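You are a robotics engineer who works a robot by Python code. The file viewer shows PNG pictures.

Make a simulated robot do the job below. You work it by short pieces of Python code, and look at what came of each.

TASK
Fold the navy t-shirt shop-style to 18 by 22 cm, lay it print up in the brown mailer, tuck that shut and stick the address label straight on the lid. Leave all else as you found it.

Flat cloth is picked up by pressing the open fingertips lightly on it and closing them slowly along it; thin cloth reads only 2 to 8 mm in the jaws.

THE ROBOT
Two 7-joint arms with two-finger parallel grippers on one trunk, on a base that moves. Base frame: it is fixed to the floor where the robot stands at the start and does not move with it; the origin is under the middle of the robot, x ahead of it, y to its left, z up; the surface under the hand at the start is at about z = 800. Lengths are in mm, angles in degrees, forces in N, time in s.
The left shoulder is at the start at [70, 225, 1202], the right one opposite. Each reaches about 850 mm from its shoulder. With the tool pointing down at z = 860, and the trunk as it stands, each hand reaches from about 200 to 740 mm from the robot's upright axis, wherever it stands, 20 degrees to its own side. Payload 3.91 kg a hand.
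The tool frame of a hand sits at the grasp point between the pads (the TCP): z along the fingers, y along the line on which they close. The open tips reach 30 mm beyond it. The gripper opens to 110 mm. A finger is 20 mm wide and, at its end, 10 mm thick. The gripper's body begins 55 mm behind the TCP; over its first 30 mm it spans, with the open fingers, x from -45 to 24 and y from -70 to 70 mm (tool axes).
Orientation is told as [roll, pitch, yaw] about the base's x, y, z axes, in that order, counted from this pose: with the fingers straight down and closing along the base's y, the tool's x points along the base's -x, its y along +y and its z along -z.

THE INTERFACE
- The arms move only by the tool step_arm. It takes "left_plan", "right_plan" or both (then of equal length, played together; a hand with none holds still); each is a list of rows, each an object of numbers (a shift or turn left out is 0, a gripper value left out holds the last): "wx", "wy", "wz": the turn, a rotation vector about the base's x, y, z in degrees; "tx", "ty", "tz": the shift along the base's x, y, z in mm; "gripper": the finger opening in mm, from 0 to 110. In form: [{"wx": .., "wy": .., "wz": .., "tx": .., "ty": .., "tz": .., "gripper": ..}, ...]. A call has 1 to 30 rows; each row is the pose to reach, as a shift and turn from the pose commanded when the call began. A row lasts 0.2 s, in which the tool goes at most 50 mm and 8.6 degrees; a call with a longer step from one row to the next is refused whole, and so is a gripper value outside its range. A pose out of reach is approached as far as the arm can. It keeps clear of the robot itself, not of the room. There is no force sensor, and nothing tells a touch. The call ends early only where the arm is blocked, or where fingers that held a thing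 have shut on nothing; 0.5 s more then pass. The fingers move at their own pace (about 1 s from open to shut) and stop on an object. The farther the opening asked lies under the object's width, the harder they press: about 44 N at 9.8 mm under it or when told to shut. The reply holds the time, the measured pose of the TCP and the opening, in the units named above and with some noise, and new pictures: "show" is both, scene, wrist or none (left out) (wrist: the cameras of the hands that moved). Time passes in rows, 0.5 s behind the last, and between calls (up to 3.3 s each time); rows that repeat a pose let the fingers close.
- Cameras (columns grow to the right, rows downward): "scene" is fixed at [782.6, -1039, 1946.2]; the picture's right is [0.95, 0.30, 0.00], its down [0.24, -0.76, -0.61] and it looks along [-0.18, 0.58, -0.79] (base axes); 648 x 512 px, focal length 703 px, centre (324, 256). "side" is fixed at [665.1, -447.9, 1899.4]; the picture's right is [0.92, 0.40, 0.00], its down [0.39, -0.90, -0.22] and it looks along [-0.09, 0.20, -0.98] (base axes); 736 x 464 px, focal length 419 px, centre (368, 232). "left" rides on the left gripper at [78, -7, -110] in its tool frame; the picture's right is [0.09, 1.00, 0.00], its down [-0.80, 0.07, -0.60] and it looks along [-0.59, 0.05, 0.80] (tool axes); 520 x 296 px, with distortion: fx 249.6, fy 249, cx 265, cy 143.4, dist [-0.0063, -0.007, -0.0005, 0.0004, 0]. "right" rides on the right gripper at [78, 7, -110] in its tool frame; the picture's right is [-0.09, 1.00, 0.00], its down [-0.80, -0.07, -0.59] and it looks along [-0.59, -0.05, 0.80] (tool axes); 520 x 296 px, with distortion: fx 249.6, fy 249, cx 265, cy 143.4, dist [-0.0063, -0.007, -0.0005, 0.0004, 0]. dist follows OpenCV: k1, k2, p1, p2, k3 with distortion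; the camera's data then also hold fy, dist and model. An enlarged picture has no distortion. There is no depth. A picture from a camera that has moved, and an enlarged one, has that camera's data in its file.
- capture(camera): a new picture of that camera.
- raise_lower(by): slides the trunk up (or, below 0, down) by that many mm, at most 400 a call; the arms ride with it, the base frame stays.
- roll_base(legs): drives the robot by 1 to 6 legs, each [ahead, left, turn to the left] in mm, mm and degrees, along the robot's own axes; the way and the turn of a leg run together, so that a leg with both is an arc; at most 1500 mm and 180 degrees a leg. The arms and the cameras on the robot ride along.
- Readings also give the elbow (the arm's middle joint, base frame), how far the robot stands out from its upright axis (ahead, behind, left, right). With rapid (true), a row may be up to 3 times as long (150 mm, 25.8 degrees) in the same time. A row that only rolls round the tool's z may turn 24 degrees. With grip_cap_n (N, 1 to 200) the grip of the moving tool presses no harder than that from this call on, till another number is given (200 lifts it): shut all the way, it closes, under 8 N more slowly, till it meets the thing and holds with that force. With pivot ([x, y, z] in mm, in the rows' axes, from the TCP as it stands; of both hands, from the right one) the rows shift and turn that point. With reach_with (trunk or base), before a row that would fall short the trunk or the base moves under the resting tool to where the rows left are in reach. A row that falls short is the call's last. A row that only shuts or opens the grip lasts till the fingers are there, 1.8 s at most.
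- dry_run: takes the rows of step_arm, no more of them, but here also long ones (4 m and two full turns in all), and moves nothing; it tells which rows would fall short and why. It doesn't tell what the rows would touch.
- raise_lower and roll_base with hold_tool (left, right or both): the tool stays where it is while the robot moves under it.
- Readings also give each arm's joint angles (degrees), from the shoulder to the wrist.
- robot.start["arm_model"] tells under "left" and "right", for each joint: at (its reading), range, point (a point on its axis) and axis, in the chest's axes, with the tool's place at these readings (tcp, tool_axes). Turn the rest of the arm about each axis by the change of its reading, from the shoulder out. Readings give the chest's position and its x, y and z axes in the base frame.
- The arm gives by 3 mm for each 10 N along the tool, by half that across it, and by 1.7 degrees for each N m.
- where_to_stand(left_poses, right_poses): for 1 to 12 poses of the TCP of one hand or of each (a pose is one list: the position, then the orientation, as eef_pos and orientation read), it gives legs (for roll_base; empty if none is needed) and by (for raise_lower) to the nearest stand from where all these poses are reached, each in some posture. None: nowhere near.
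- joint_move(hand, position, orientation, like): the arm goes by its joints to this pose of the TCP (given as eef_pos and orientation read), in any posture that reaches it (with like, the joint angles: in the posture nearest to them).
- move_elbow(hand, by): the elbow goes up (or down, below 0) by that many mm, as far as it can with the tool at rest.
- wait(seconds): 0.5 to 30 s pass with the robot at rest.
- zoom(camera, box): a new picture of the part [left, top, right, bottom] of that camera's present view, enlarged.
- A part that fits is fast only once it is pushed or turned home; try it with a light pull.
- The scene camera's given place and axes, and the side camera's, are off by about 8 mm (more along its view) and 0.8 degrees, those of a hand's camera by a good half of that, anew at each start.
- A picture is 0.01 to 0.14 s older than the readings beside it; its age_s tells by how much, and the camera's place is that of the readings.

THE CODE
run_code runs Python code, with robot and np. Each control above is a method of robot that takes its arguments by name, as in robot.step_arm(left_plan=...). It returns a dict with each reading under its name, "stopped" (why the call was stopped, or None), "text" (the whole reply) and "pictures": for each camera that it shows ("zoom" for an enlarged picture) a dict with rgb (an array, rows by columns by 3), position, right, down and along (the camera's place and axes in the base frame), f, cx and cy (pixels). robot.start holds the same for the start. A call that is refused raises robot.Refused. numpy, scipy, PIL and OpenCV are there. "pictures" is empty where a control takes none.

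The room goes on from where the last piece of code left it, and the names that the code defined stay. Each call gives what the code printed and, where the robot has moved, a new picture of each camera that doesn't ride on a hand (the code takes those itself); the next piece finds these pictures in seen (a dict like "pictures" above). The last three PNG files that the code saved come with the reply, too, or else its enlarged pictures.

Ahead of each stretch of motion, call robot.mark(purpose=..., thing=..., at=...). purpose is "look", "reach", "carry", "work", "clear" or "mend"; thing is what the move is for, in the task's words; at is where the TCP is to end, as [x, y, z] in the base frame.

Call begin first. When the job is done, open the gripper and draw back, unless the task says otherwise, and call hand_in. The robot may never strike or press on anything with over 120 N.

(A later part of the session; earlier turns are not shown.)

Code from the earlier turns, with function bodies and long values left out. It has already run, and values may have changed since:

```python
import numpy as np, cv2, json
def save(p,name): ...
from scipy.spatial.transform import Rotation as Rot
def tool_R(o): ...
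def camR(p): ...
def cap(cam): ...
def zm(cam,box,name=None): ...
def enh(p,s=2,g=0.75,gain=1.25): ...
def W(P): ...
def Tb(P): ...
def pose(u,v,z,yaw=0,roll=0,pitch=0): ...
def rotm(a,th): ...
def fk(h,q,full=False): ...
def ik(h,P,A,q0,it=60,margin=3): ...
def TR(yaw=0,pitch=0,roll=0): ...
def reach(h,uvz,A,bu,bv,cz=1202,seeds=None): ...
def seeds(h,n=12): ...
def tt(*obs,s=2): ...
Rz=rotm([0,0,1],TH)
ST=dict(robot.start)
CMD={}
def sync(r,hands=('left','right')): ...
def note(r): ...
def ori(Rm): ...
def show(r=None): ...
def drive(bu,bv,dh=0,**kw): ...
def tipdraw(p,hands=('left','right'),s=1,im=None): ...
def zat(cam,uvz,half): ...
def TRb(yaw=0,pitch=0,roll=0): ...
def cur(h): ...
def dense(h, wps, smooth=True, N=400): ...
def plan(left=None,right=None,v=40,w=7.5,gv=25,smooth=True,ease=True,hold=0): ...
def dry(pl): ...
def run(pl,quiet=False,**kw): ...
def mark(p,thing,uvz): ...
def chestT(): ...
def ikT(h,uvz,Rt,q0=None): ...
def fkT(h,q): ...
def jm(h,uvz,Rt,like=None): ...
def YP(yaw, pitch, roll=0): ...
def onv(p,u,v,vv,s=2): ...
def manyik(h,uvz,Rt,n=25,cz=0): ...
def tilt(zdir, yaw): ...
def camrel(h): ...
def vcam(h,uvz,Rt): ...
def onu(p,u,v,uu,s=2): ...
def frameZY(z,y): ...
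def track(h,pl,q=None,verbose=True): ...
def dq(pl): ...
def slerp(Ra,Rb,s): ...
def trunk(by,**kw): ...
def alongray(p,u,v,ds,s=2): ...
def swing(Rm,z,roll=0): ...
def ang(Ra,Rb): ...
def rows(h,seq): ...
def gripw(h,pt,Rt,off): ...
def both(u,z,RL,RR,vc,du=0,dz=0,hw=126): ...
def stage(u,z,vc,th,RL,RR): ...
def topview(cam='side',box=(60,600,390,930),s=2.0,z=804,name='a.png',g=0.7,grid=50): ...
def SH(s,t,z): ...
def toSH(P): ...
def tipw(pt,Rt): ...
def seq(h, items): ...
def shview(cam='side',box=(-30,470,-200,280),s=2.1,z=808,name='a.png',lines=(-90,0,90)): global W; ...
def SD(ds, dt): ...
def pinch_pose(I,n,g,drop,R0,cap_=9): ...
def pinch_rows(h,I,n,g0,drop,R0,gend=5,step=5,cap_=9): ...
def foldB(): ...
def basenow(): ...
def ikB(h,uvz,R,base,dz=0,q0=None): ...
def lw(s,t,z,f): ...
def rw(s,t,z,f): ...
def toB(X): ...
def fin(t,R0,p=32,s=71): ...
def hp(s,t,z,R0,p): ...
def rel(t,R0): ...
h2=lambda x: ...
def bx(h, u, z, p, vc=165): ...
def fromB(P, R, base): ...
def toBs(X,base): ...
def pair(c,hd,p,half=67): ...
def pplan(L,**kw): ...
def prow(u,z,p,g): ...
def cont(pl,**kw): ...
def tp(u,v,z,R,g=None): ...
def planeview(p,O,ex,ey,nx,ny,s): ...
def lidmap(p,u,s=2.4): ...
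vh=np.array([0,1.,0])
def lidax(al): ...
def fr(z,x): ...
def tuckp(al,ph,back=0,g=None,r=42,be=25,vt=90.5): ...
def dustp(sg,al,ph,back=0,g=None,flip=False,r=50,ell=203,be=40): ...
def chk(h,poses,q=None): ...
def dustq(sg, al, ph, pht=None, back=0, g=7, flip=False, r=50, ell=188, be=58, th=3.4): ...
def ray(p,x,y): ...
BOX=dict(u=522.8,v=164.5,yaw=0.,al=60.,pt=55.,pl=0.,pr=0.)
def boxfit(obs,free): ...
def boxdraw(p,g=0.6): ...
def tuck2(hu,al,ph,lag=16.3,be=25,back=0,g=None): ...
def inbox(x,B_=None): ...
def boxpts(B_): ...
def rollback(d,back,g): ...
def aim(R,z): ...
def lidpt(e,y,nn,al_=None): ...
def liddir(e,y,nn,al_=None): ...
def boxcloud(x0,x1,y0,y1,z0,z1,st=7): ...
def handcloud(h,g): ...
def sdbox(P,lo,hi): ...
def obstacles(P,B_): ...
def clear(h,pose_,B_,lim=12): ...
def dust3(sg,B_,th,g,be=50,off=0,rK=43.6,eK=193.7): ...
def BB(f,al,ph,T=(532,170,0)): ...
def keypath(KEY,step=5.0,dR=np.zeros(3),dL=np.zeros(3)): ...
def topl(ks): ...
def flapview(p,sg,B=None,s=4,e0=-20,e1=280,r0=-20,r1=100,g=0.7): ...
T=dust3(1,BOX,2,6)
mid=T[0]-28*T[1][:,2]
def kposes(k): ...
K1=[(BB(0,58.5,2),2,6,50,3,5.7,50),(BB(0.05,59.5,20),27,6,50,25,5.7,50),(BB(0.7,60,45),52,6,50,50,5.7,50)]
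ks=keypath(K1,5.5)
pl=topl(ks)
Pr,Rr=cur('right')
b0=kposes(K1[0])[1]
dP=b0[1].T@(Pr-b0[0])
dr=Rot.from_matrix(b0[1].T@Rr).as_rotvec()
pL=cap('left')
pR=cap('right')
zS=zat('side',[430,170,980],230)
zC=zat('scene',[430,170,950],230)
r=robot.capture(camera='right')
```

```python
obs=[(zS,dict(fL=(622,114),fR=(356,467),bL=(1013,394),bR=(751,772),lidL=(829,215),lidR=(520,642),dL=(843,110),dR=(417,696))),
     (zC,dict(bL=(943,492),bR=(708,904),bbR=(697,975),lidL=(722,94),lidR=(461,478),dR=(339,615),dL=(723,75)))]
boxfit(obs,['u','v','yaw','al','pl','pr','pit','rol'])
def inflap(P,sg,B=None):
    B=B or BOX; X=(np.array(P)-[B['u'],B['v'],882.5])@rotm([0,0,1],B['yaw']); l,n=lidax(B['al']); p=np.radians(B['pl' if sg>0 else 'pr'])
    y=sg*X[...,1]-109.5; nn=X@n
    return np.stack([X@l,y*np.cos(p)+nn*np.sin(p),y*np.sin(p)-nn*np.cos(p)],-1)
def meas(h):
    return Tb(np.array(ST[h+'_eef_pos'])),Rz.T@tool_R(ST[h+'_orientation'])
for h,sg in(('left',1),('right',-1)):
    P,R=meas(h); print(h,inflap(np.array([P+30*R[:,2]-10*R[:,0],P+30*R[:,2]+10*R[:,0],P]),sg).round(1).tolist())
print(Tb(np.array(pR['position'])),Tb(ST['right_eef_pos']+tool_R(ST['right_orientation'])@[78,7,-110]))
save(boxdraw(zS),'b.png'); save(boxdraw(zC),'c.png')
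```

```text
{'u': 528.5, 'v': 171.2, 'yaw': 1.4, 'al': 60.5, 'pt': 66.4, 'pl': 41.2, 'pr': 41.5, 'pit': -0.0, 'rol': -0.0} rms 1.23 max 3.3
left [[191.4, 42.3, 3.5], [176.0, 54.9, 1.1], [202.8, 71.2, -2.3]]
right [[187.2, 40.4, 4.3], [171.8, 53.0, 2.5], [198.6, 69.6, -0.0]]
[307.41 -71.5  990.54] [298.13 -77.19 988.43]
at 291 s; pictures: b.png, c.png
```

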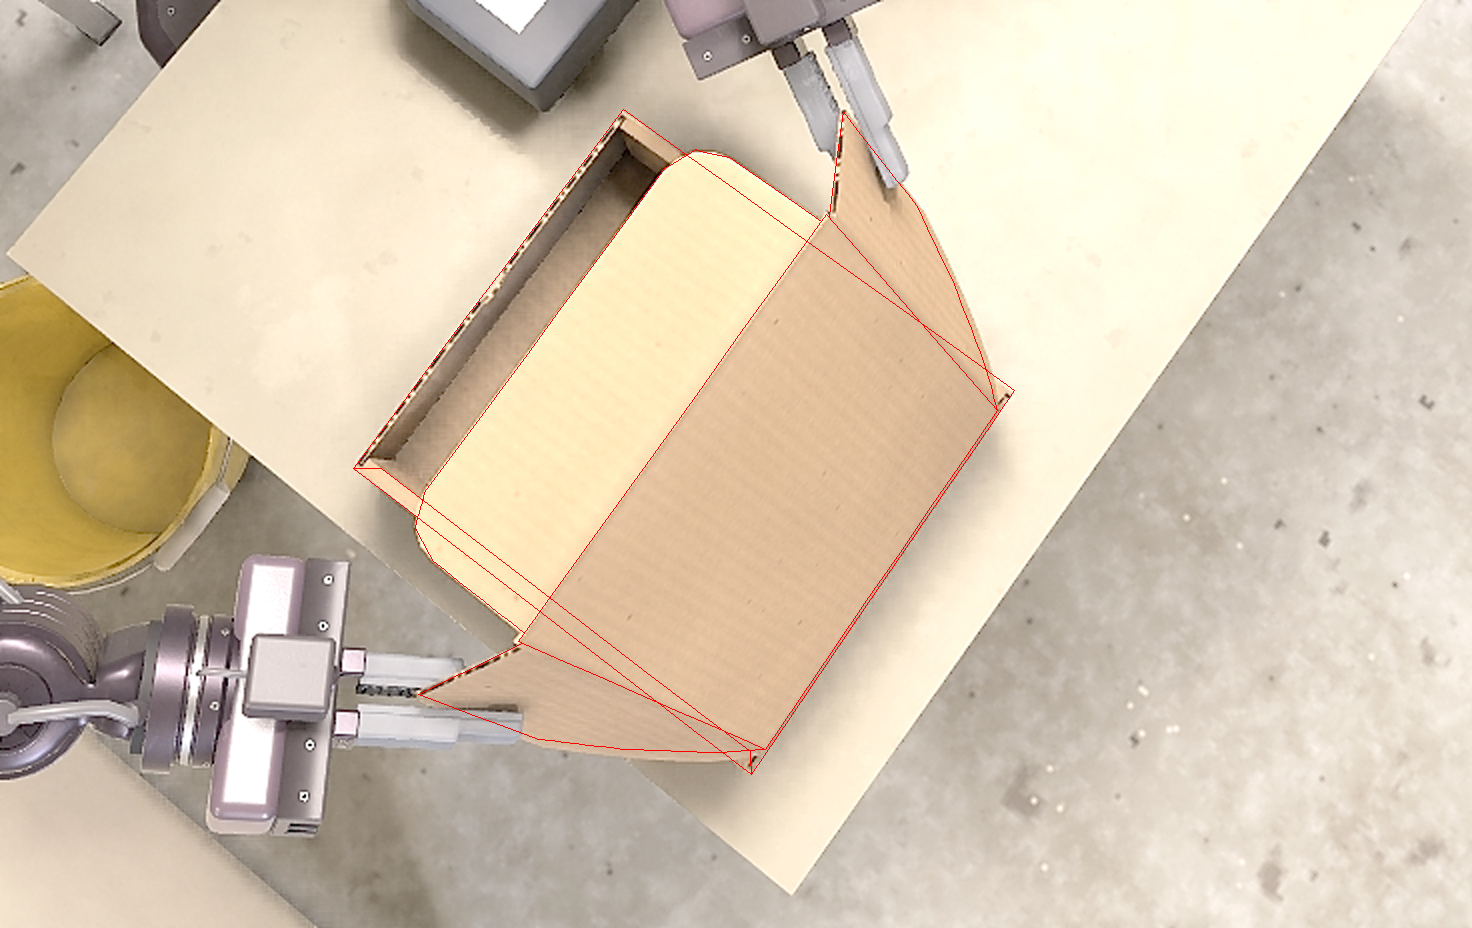

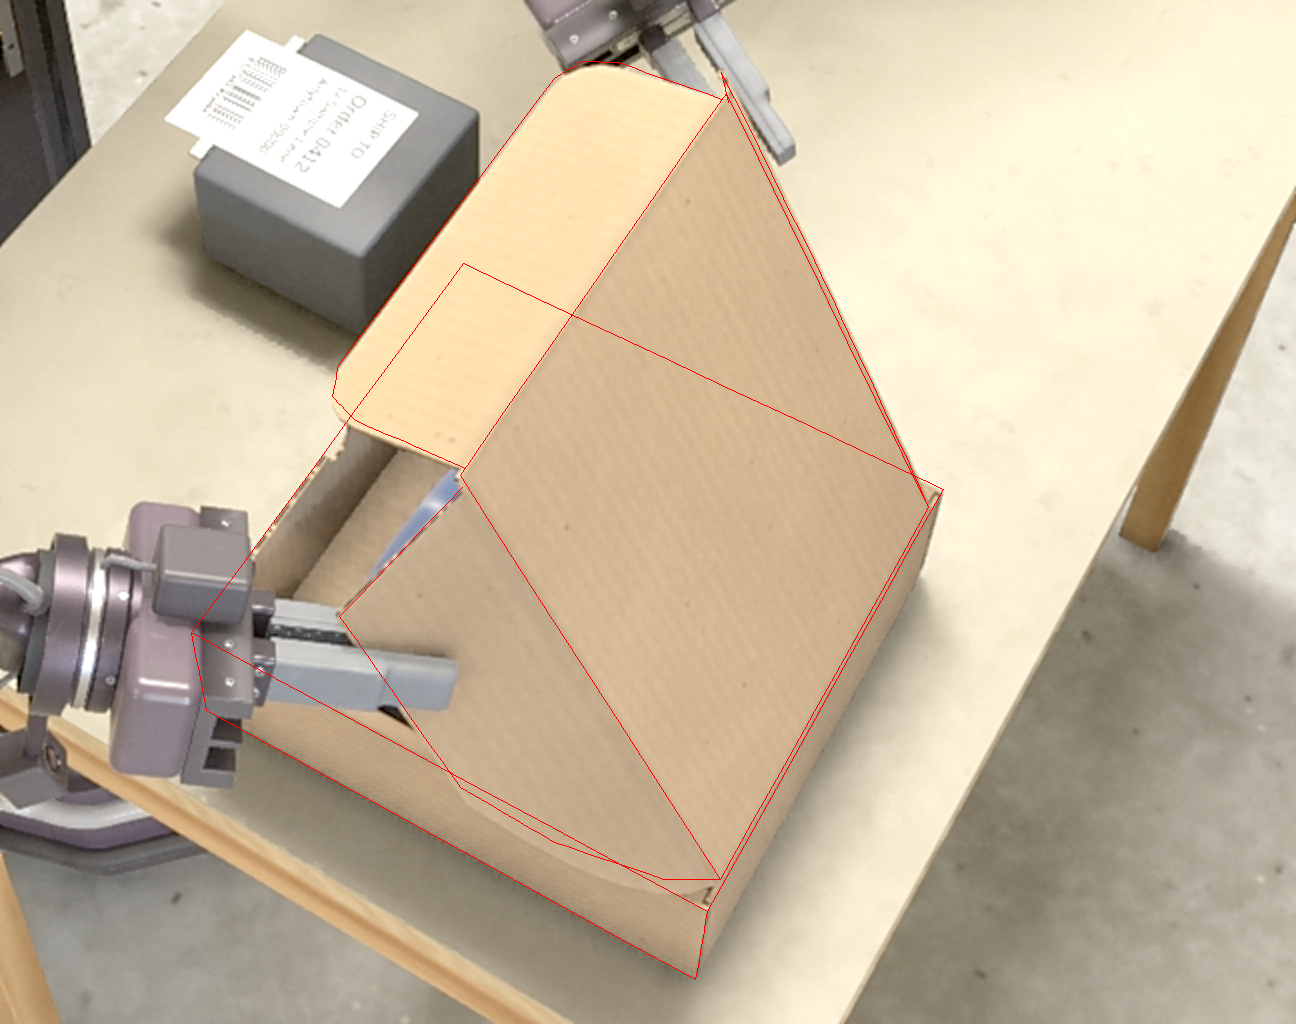

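```python
def load():
    for h,cy in(('left',-7),('right',7)):
        p=robot.capture(camera=h)['pictures'][h]
        c=CMD[h][0]+CMD[h][1]@np.array([78,cy,-110.])
        print(h,'cam minus commanded',(Tb(np.array(p['position']))-Tb(c)).round(1),'ST',(Tb(np.array(ST[h+'_eef_pos']))-Tb(CMD[h][0])).round(1), 'along',(CMD[h][1].T@np.array(p['along'])).round(3))
load(); load()
for h in('left','right'): print(h,(Rz.T@tool_R(ST[h+'_orientation'])).round(2).T.tolist(), np.degrees(Rot.from_matrix(CMD[h][1].T@tool_R(ST[h+'_orientation'])).as_rotvec()).round(2))
zr=zat('scene',meas('right')[0],60); zl=zat('side',meas('right')[0],60); zl2=zat('side',meas('left')[0],60)
save(enh(zr,1,0.8),'a.png'); save(np.vstack([enh(zl,1,0.8),enh(zl2,1,0.8)]),'b.png')
save(np.vstack([enh(zm('right',[200,60,340,200]),1,0.6),enh(zm('left',[200,60,340,200]),1,0.6)]),'c.png')
```

```text
left cam minus commanded [-0.3  0.4  0.6] ST [-0.4  0.9  0.9] along [-0.59  0.06  0.81]
right cam minus commanded [-1.2 -1.9  2.2] ST [-0.5 -3.   1.9] along [-0.59 -0.06  0.81]
left cam minus commanded [-0.3  0.4  0.6] ST [-0.4  0.9  0.9] along [-0.59  0.06  0.81]
right cam minus commanded [-1.2 -1.9  2.2] ST [-0.5 -3.   1.9] along [-0.59 -0.06  0.81]
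left [[-0.07, 0.39, -0.92], [0.51, 0.81, 0.31], [0.86, -0.44, -0.25]] [-0.06 -0.02 -0.18]
right [[-0.03, -0.41, -0.91], [-0.58, 0.75, -0.32], [0.82, 0.51, -0.26]] [0.23 0.08 0.13]
at 291 s; pictures: a.png, b.png, c.png
```

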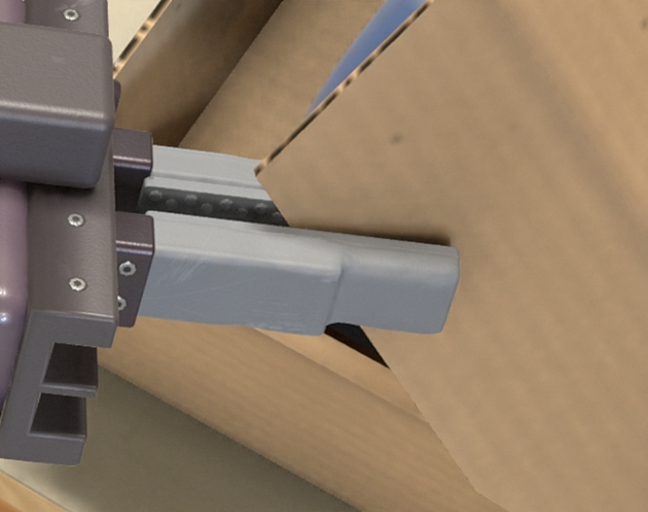

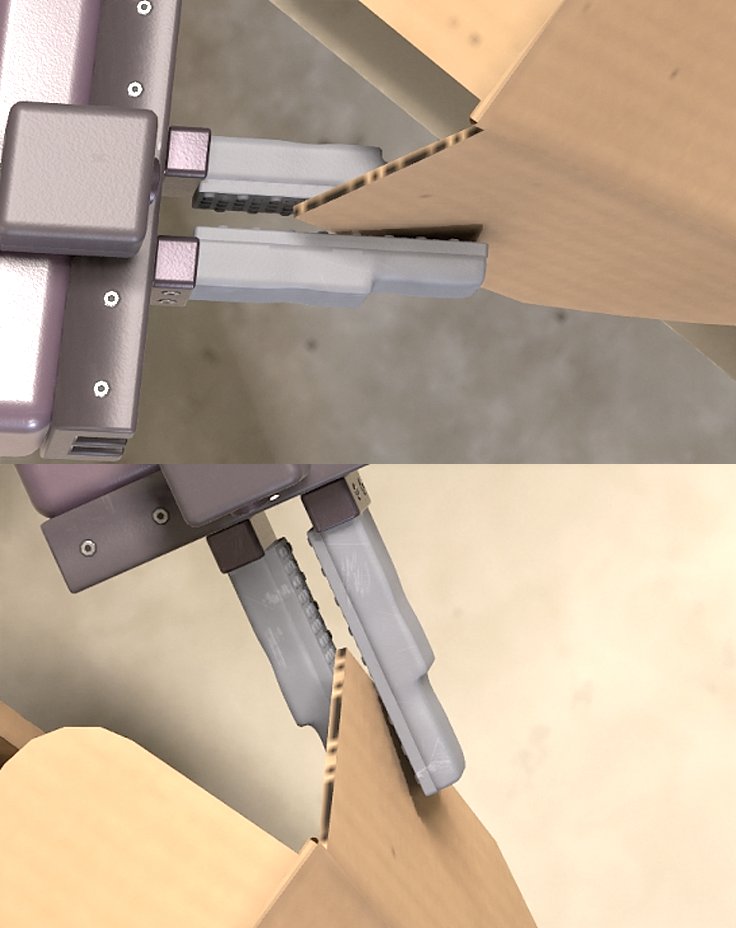

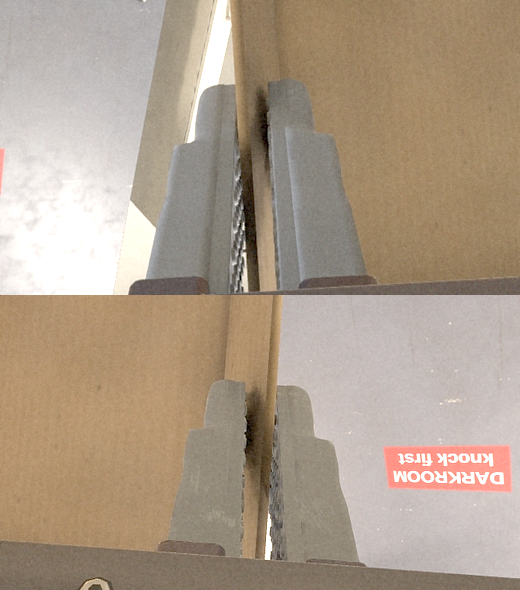

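```python
BOX['pit']=0; BOX['rol']=0
B1=dict(BOX)
def Bx(al,pl_,pr_=None,B=None,**kw): return dict(B or B1,al=al,pl=pl_,pr=pl_ if pr_ is None else pr_,**kw)
KL=dict(rK=42.5,eK=191.4); KR=dict(rK=41,eK=187.2)
def kposes(k): return dust3(1,k[0],k[1],k[2],k[3],**KL),dust3(-1,k[0],k[4],k[5],k[6],**KR)
k0=(Bx(60.5,41.3),52,7,50,50,6.5,50)
for h,p in zip(('left','right'),kposes(k0)):
    P,R=cur(h); print(h,(R.T@(p[0]-P)).round(1),np.degrees(Rot.from_matrix(R.T@p[1]).as_rotvec()).round(1))
for thm in (70,76,82,90,100):
    ks=keypath([k0,(Bx(60.5,thm-11),thm,7,50,thm-2,6.5,50)],5)
    pl=topl(ks); o=track('left',pl,verbose=False)
    print(thm,dq({'left':pl['left']}),o[-1][0].round(),round(o[-1][1]),fkT('left',o[-1][0])[2][[3,5]].round().tolist(),clear('left',kposes(ks[-1])[0],ks[-1][0],20))
```

```text
left [-0.9  0.8 -0.7] [ 0.6  0.3 -0.1]
right [-0.4 -0.9 -2.8] [0.2 0.5 0.4]
70 4: every row is in reach [ 106.   27. -137.  129.   49.  -91.   72.] 0 [[283.0, 634.0, 1241.0], [191.0, 357.0, 1068.0]] fing-pl:-2
76 5: every row is in reach [ 105.   22. -136.  126.   49.  -99.   76.] 0 [[287.0, 606.0, 1242.0], [185.0, 336.0, 1064.0]] fing-pl:-2
82 6: every row is in reach [ 104.   18. -134.  123.   50. -106.   80.] 0 [[289.0, 583.0, 1237.0], [181.0, 314.0, 1061.0]] fing-pl:-2
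90 8: every row is in reach [  98.   17. -126.  119.   40. -112.   87.] 0 [[293.0, 575.0, 1209.0], [178.0, 284.0, 1059.0]] fing-pl:-2
100 10: left (row 10: joint 6 at its end (1 is at the shoulder); short by 5.0 mm an [  78.   22. -100.  115.    0. -112.  110.] 16 [[287.0, 601.0, 1120.0], [187.0, 259.0, 1062.0]] fing-pl:-2
at 291 s; pictures: scene, side
```

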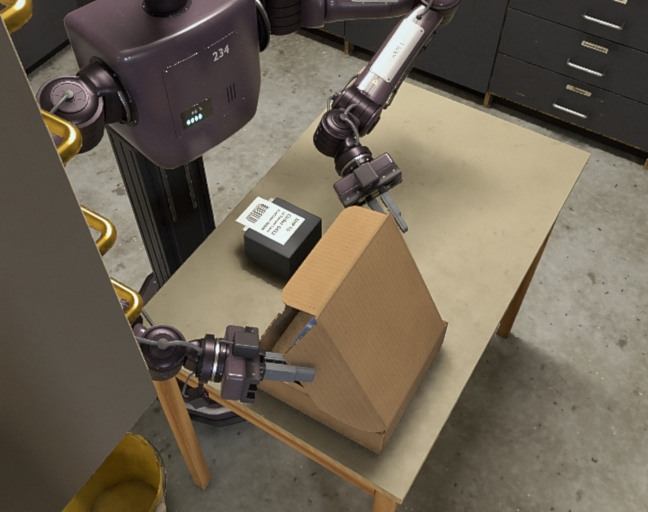

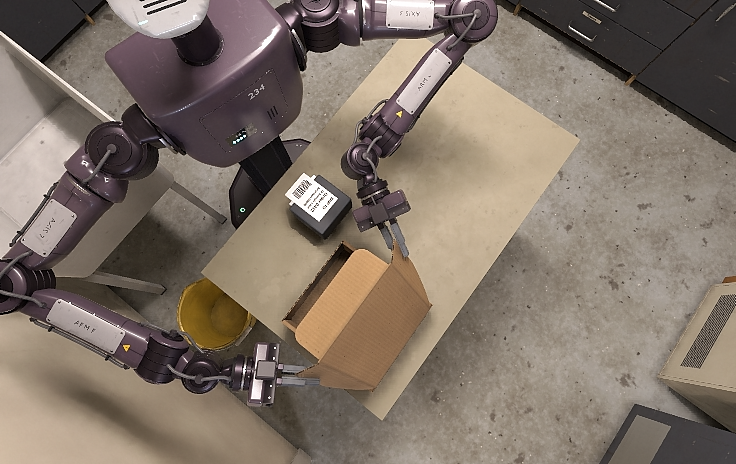

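```python
KR=dict(rK=40,eK=188.5)
for al in (45,40,37):
    for th in (25,35,45,55,65):
        k=(Bx(al,98,96),th,36,50,105,6.5,50); a,b=kposes(k)
        print(al,th,clear('left',a,k[0],22),'|',clear('right',b,k[0],22) if th==25 else '')
def K2f(thm,thE,alE):
    return [k0,(Bx(60.5,thm-10),thm,7,50,thm,6.5,50),(Bx(60.5,thm+2),thm-4,14,50,thm+12,6.5,50),(Bx(60,92),thm-16,24,50,101,6.5,50),(Bx(55,98,96),thm-26,32,50,105,6.5,50),(Bx(alE,98,96),thE,36,50,105,6.5,50)]
for thm in (72,78):
    ks=keypath(K2f(thm,30,38),5); pl=topl(ks); o=track('left',pl,verbose=False)
    print(thm,dq(pl)); 
    for k,(q,e) in list(zip(ks,o))[::2]: print('  ',round(k[0]['al']),round(k[0]['pl']),round(k[1]),q.round(),round(e),fkT('left',q)[2][3].round())
o=track('right',pl)
```

```text
45 25 fing-pl:0 | fing-pr:-1 body-tuck:21 cam-wall:6
45 35 fing-pl:0 | 
45 45 fing-pl:0 | 
45 55 fing-pl:0 cam-disp:9 | 
45 65 fing-pl:0 cam-disp:1 cam-wall:20 | 
40 25 fing-pl:-0 | fing-pr:-1 body-tuck:21 cam-wall:2
40 35 fing-pl:-0 body-wall:19 | 
40 45 fing-pl:-0 body-disp:20 body-wall:18 wrist-disp:20 cam-disp:8 | 
40 55 fing-pl:0 body-disp:17 body-wall:19 wrist-disp:5 cam-disp:-1 | 
40 65 fing-pl:-0 wrist-disp:-6 cam-disp:-7 cam-wall:19 | 
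37 25 fing-pl:0 body-disp:20 | fing-pr:-1 body-wall:22 body-tuck:21 cam-table:18 cam-wall:1
37 35 fing-pl:0 body-disp:9 body-wall:7 wrist-disp:17 | 
37 45 fing-pl:0 body-disp:3 body-wall:7 wrist-disp:-1 cam-disp:9 | 
37 55 fing-pl:0 body-disp:0 body-wall:7 wrist-disp:-16 cam-disp:-2 | 
37 65 fing-pl:-0 body-disp:9 body-wall:9 wrist-disp:-27 cam-table:15 cam-disp:-8 cam-wall:17 | 
72 22: every row is in reach
   60 45 56 [  90.   50. -119.  134.   31.  -69.   58.] 0 [ 245.  741. 1174.]
   60 54 64 [ 103.   35. -135.  131.   47.  -82.   65.] 0 [ 275.  672. 1226.]
   60 62 72 [ 105.   25. -137.  128.   49.  -94.   74.] 0 [ 285.  623. 1242.]
   60 70 69 [ 104.   25. -136.  128.   48.  -92.   72.] 0 [ 286.  620. 1237.]
   60 78 65 [ 103.   27. -135.  128.   48.  -88.   68.] 0 [ 286.  630. 1230.]
   60 88 59 [ 100.   31. -132.  129.   46.  -82.   62.] 0 [ 283.  651. 1214.]
   58 94 53 [ 100.   33. -134.  130.   45.  -76.   59.] 0 [ 281.  659. 1216.]
   55 98 46 [ 106.   27. -144.  130.   52.  -72.   56.] 0 [ 282.  636. 1243.]
   50 98 41 [  94.   26. -144.  127.   79.  -64.   23.] 0 [ 290.  629. 1187.]
   45 98 37 [  86.   30. -141.  126.   81.  -55.   10.] 0 [ 284.  647. 1147.]
   40 98 32 [  81.   31. -141.  124.   81.  -47.    3.] 0 [ 278.  656. 1126.]
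78 22: every row is in reach
   60 46 56 [  91.   50. -119.  134.   32.  -70.   58.] 0 [ 247.  739. 1175.]
   60 55 65 [ 104.   33. -136.  131.   47.  -84.   66.] 0 [ 277.  665. 1230.]
   60 64 74 [ 105.   24. -136.  127.   49.  -96.   75.] 0 [ 286.  615. 1242.]
   60 72 77 [ 104.   20. -135.  125.   49. -101.   77.] 0 [ 289.  595. 1238.]
   60 80 74 [ 103.   20. -134.  124.   49.  -99.   75.] 0 [ 289.  595. 1234.]
   60 88 66 [ 102.   24. -134.  126.   48.  -91.   69.] 0 [ 288.  615. 1229.]
   58 94 59 [ 105.   25. -138.  128.   47.  -84.   67.] 0 [ 286.  620. 1238.]
   55 98 52 [ 114.   20. -144.  130.   28.  -81.   88.] 0 [ 276.  603. 1282.]
   50 98 46 [ 121.    9. -144.  130.  -15.  -83.  133.] 0 [ 258.  548. 1323.]
   45 98 39 [ 119.   -0. -144.  129.  -41.  -87.  157.] 0 [ 252.  500. 1316.]
   40 98 33 [ 113.   -3. -144.  126.  -61.  -92.  169.] 2 [ 260.  482. 1284.]
0 [ 67.  79. -80. 109.  -6.  11.  61.] 0 [-114. -160. 1156.]
3 [ 63.  80. -82. 117.   3.  -6.  68.] 0 [-121. -160. 1153.]
6 [ 60.  78. -83. 123.  11. -23.  72.] 0 [-113. -159. 1144.]
9 [ 58.  73. -84. 126.  19. -39.  72.] 0 [ -92. -155. 1127.]
12 [ 55.  66. -87. 127.  35. -48.  64.] 0 [ -68. -147. 1104.]
15 [ 50.  61. -92. 125.  57. -42.  51.] 0 [ -56. -136. 1078.]
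18 [ 44.  58. -95. 120.  70. -31.  47.] 0 [ -53. -125. 1054.]
21 [ 40.  53. -98. 112.  78. -20.  48.] 0 [ -49. -111. 1030.]
at 291 s; pictures: scene, side
```

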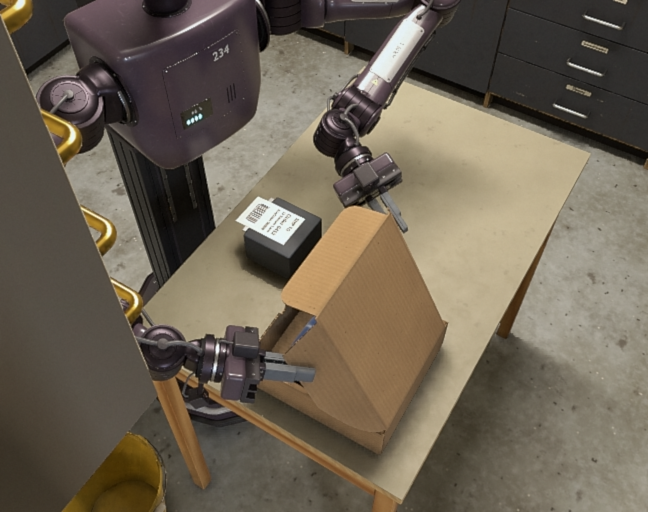

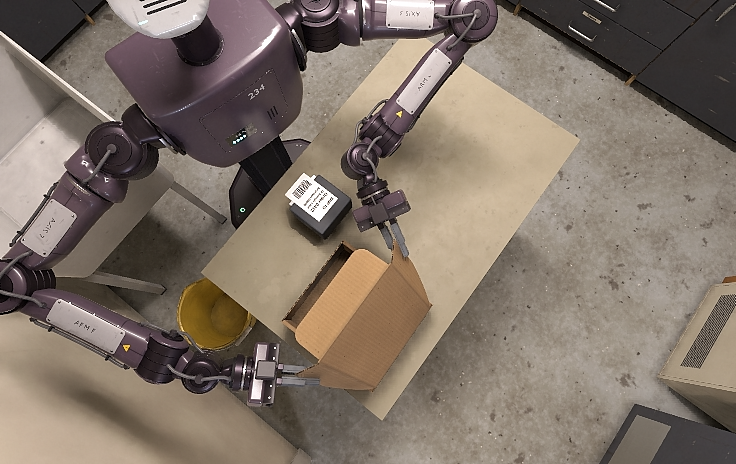

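```python
K2=[k0,(Bx(60.5,64),74,7,50,74,6.5,50),(Bx(60.5,77),70,15,50,87,6.5,50),(Bx(60,94,93),57,26,50,103,6.5,50)]
ks=keypath(K2,5.5); pl=topl(ks)
gl=[x[2] for x in pl['left']]; gl=gl[1:]+gl[-1:]
pl['left']=[(P,R,6.0 if g<9 else g) for (P,R,_),g in zip(pl['left'],gl)]; pl['right']=[(P,R,5.7) for P,R,_ in pl['right']]
print([round(x[2]) for x in pl['left']],dq(pl))
for k in ks[::2]+ks[-1:]: a,b=kposes(k); print(clear('left',a,k[0],15),'|',clear('right',b,k[0],15))
mark('work','dust flaps of the mailer',kposes(ks[-1])[0][0])
run(pl); BOX.update(ks[-1][0])
def look3(c=[420,170,970],half=230):
    global pL,pR,zS,zC
    pL=cap('left'); pR=cap('right'); zS=zat('side',c,half); zC=zat('scene',c,half)
    save(np.vstack([enh(pL,2,0.6),enh(pR,2,0.6)]),'a.png'); save(boxdraw(zS,0.8),'b.png'); save(boxdraw(zC,0.8),'c.png')
look3()
```

```text
[6, 6, 6, 6, 10, 12, 15, 18, 20, 23, 26, 26] 12: every row is in reach
fing-pl:-1 | fing-pr:-1
fing-pl:-1 | fing-pr:-1
fing-pl:-1 | fing-pr:-2
fing-pl:0 | fing-pr:-2
fing-pl:-0 | fing-pr:-2
fing-pl:-0 | fing-pr:-2
fing-pl:-0 | fing-pr:-2
!! left off by [2.1 5.7 1.3] 4.1
!! right off by [-0.7 -7.8  2.6] 1.9
STOP t: 294.1
left_eef_pos: [624.9, -313.5, 1022.5]
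left_orientation: [48.0, -70.5, -84.5]
left_grip_width: 26.7
left_joint angles: [102.7, 28.9, -133.6, 129.5, 43.8, -85.2, 67.1]
left_elbow: [636.0, 49.0, 1227.0]
right_eef_pos: [577.3, -539.3, 1024.3]
right_orientation: [27.5, -78.3, -49.5]
right_grip_width: 6.9
right_joint angles: [55.1, 69.4, -82.7, 128.4, 26.7, -48.2, 69.0]
right_elbow: [90.0, -631.0, 1113.0]
left joints allow a turn about the tool's z of: [330.0, -130.0]
right joints allow a turn about the tool's z of: [110.0, -250.0]
trunk travel left (down, up): [-676.0, 264.0]
robot x, y, heading: [170.2, -106.9, -28.2]
stands out: [590.0, 260.0, 430.0, 570.0]
chest position: [174.7, -111.8, 1181.3]
chest axes: [[0.8828, -0.4697, -0.0037], [0.4697, 0.8828, 0.0009], [0.0028, -0.0025, 1.0]]
stopped in row 12 (right hand): the held thing left the tool; the commanded pose is now the measured one
left uvz [ 362.2  286.2 1022.5] rpy [ 48.  -70.5 -70.4] grip 26.7 q [ 103.   29. -134.  130.   44.  -85.   67.]
right uvz [ 371.2   55.6 1024.3] rpy [ 27.5 -78.3 -35.4] grip 6.9 q [ 55.  69. -83. 128.  27. -48.  69.]
t 294.1 stopped stopped in row 12 (right hand): the held thing left the tool; the commanded pose is now the measured one base [-129.2  375.6] -14.1 chest z 1181.3
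at 294 s; pictures: scene, side, a.png, b.png, c.png
```

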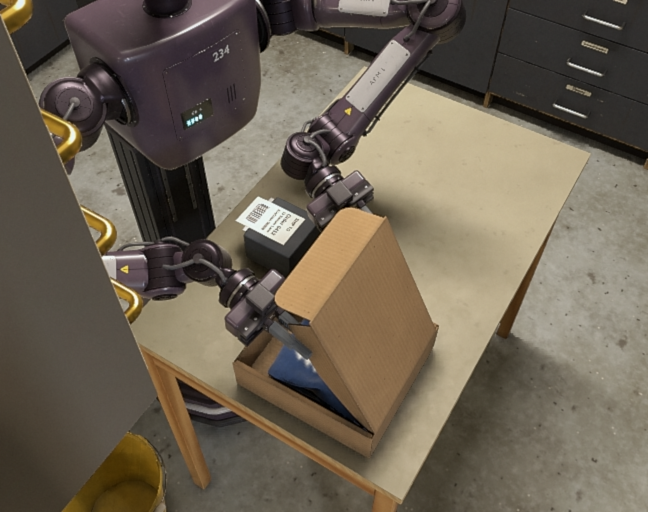

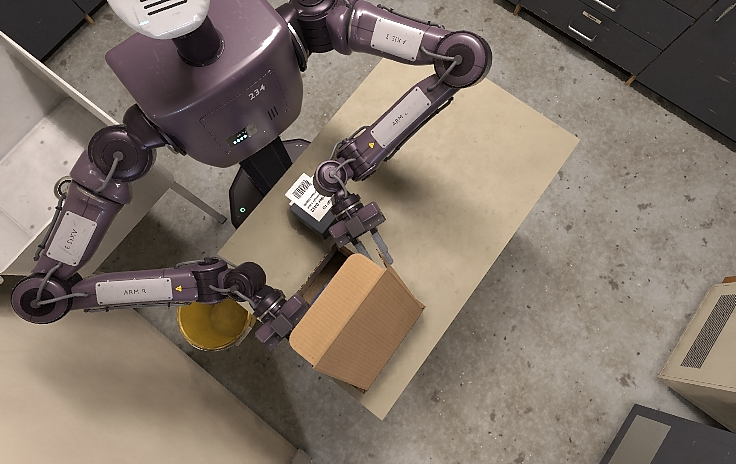

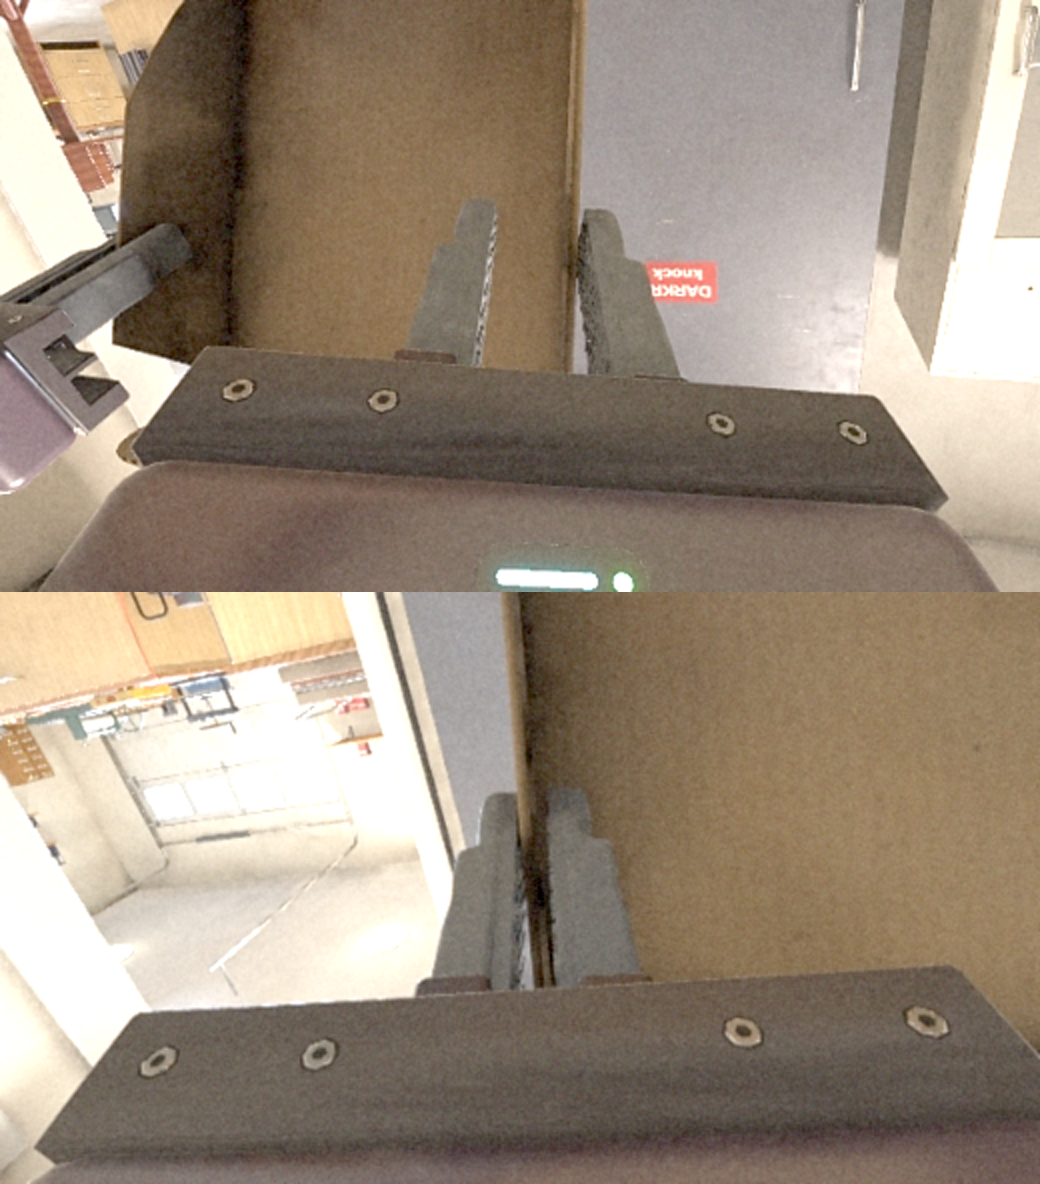

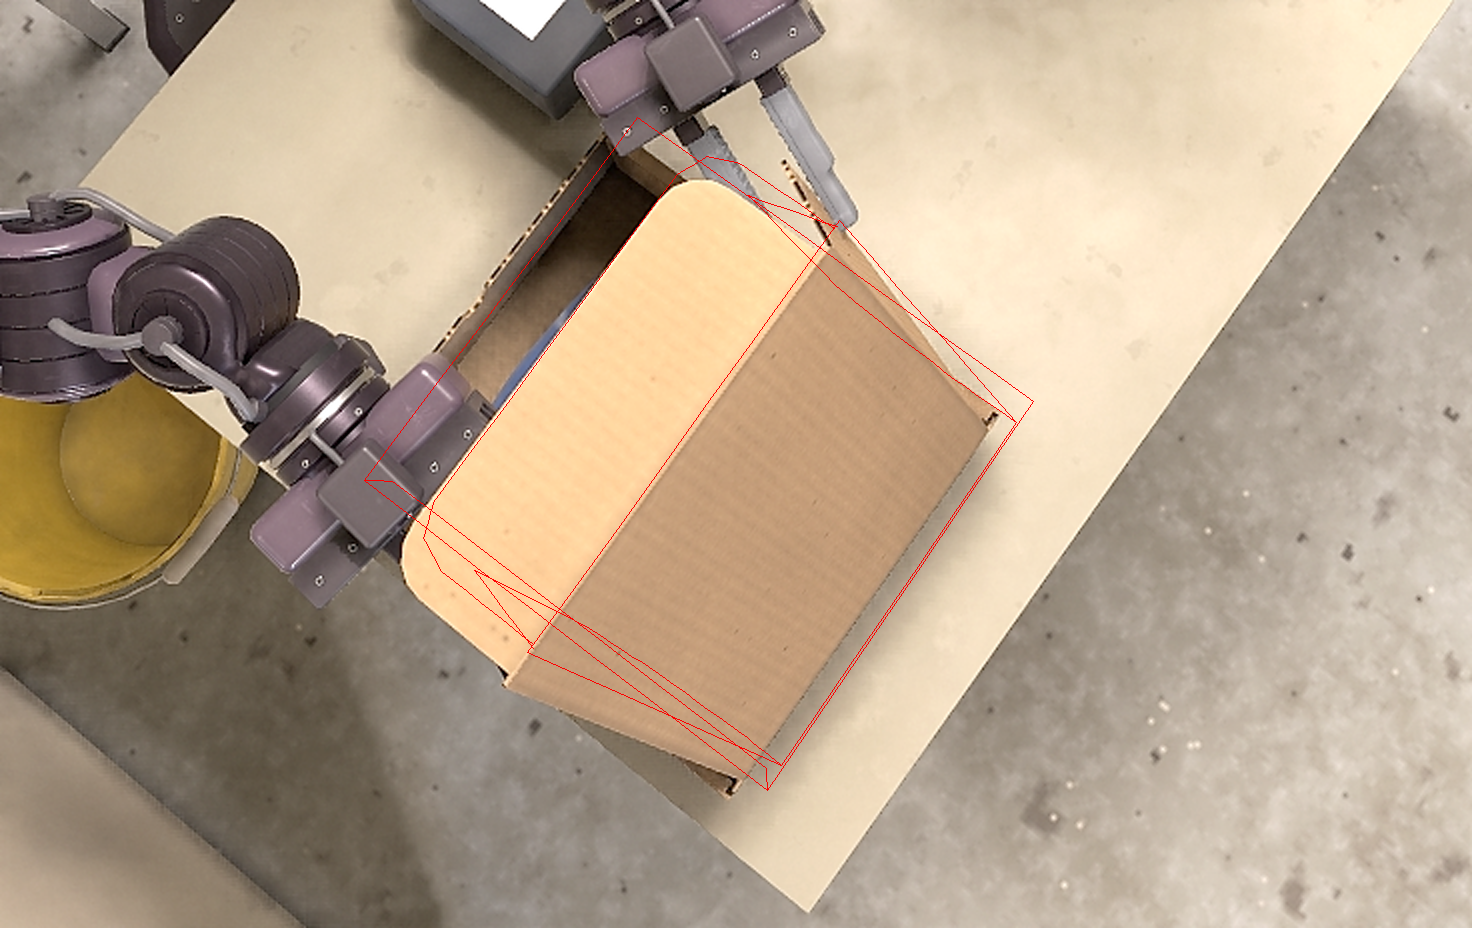

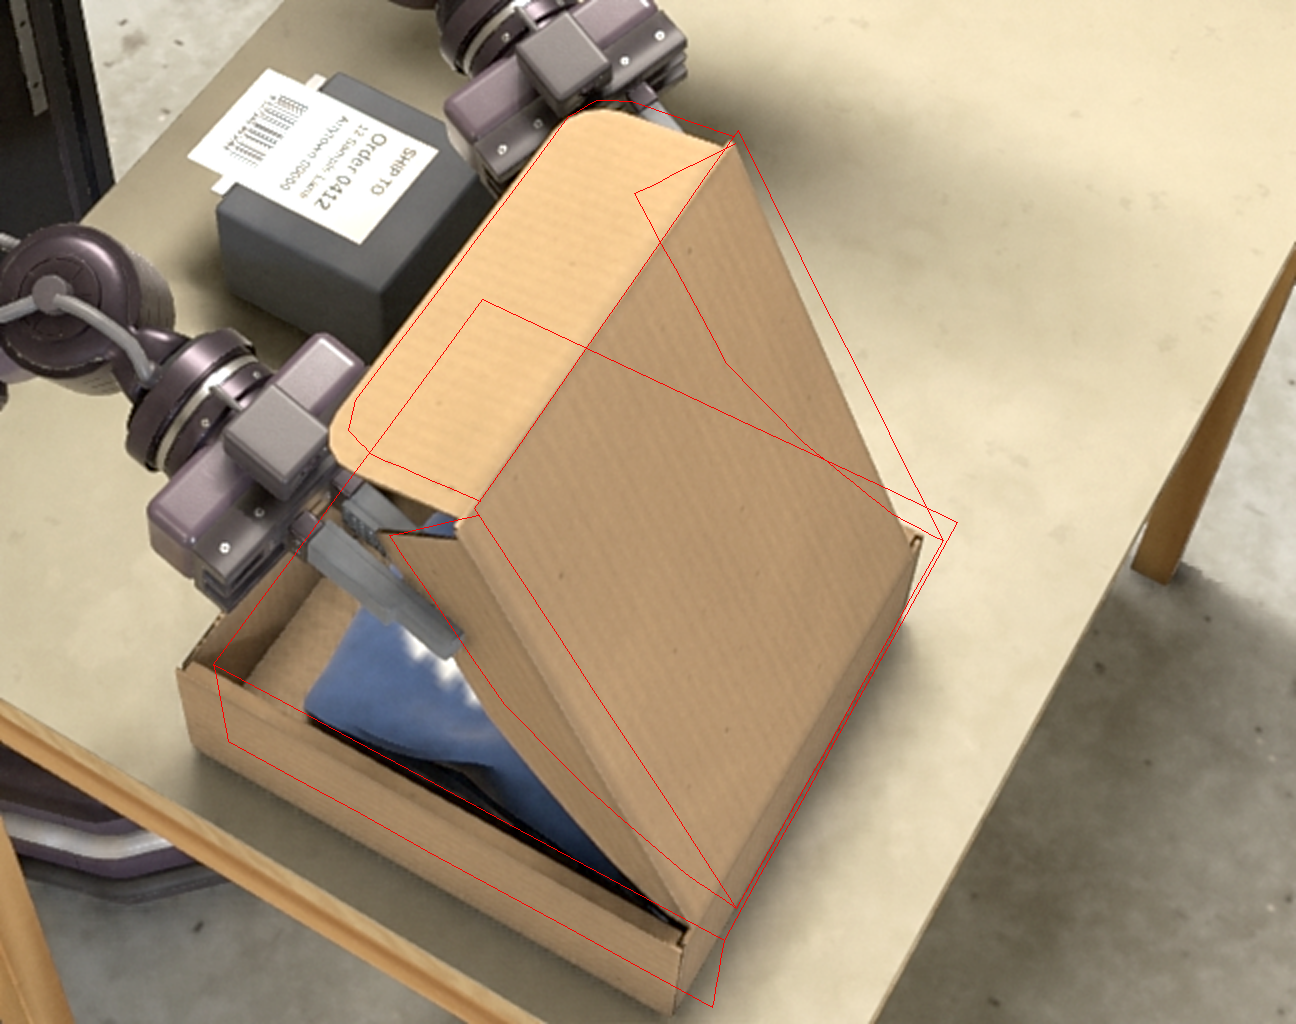

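```python
obs=[(zS,dict(bL=(999,413),bR=(729,797),lidL=(827,247),lidR=(506,685),dL=(783,161))),
     (zC,dict(bL=(923,536),bR=(684,946),bbR=(673,1016),fR=(176,667),fbR=(190,742),lidL=(728,146),lidR=(459,524),dR=(380,531)))]
boxfit(obs,['u','v','yaw','al','pl','pr','pit','rol'])
for h,sg in(('left',1),('right',-1)):
    P,R=meas(h); g=ST[h+'_grip_width']; o=sg*R[:,1]*np.sign(R[:,1]@vh)*g/2
    print(h,'outer',inflap(np.array([P+o+30*R[:,2]-10*R[:,0],P+o+30*R[:,2]+10*R[:,0],P+o]),sg).round(1).tolist(),'inner',inflap(np.array([P-o+30*R[:,2]-10*R[:,0]]),sg).round(1).tolist())
save(np.vstack([boxdraw(pL),boxdraw(pR)]),'a.png'); save(boxdraw(zS),'b.png'); save(boxdraw(zC),'c.png')
```

```text
{'u': 515.4, 'v': 157.4, 'yaw': 0.7, 'al': 63.3, 'pt': 66.4, 'pl': 65.8, 'pr': 99.8, 'pit': -0.4, 'rol': 0.2} rms 1.06 max 2.6
left outer [[183.4, 43.9, 1.3], [167.6, 56.0, 2.8], [193.7, 73.7, 3.1]] inner [[182.4, 45.8, -25.3]]
right outer [[182.1, 36.9, 5.5], [166.1, 48.9, 5.1], [192.1, 66.9, 5.2]] inner [[182.2, 36.8, -1.4]]
at 294 s; pictures: a.png, b.png, c.png
```

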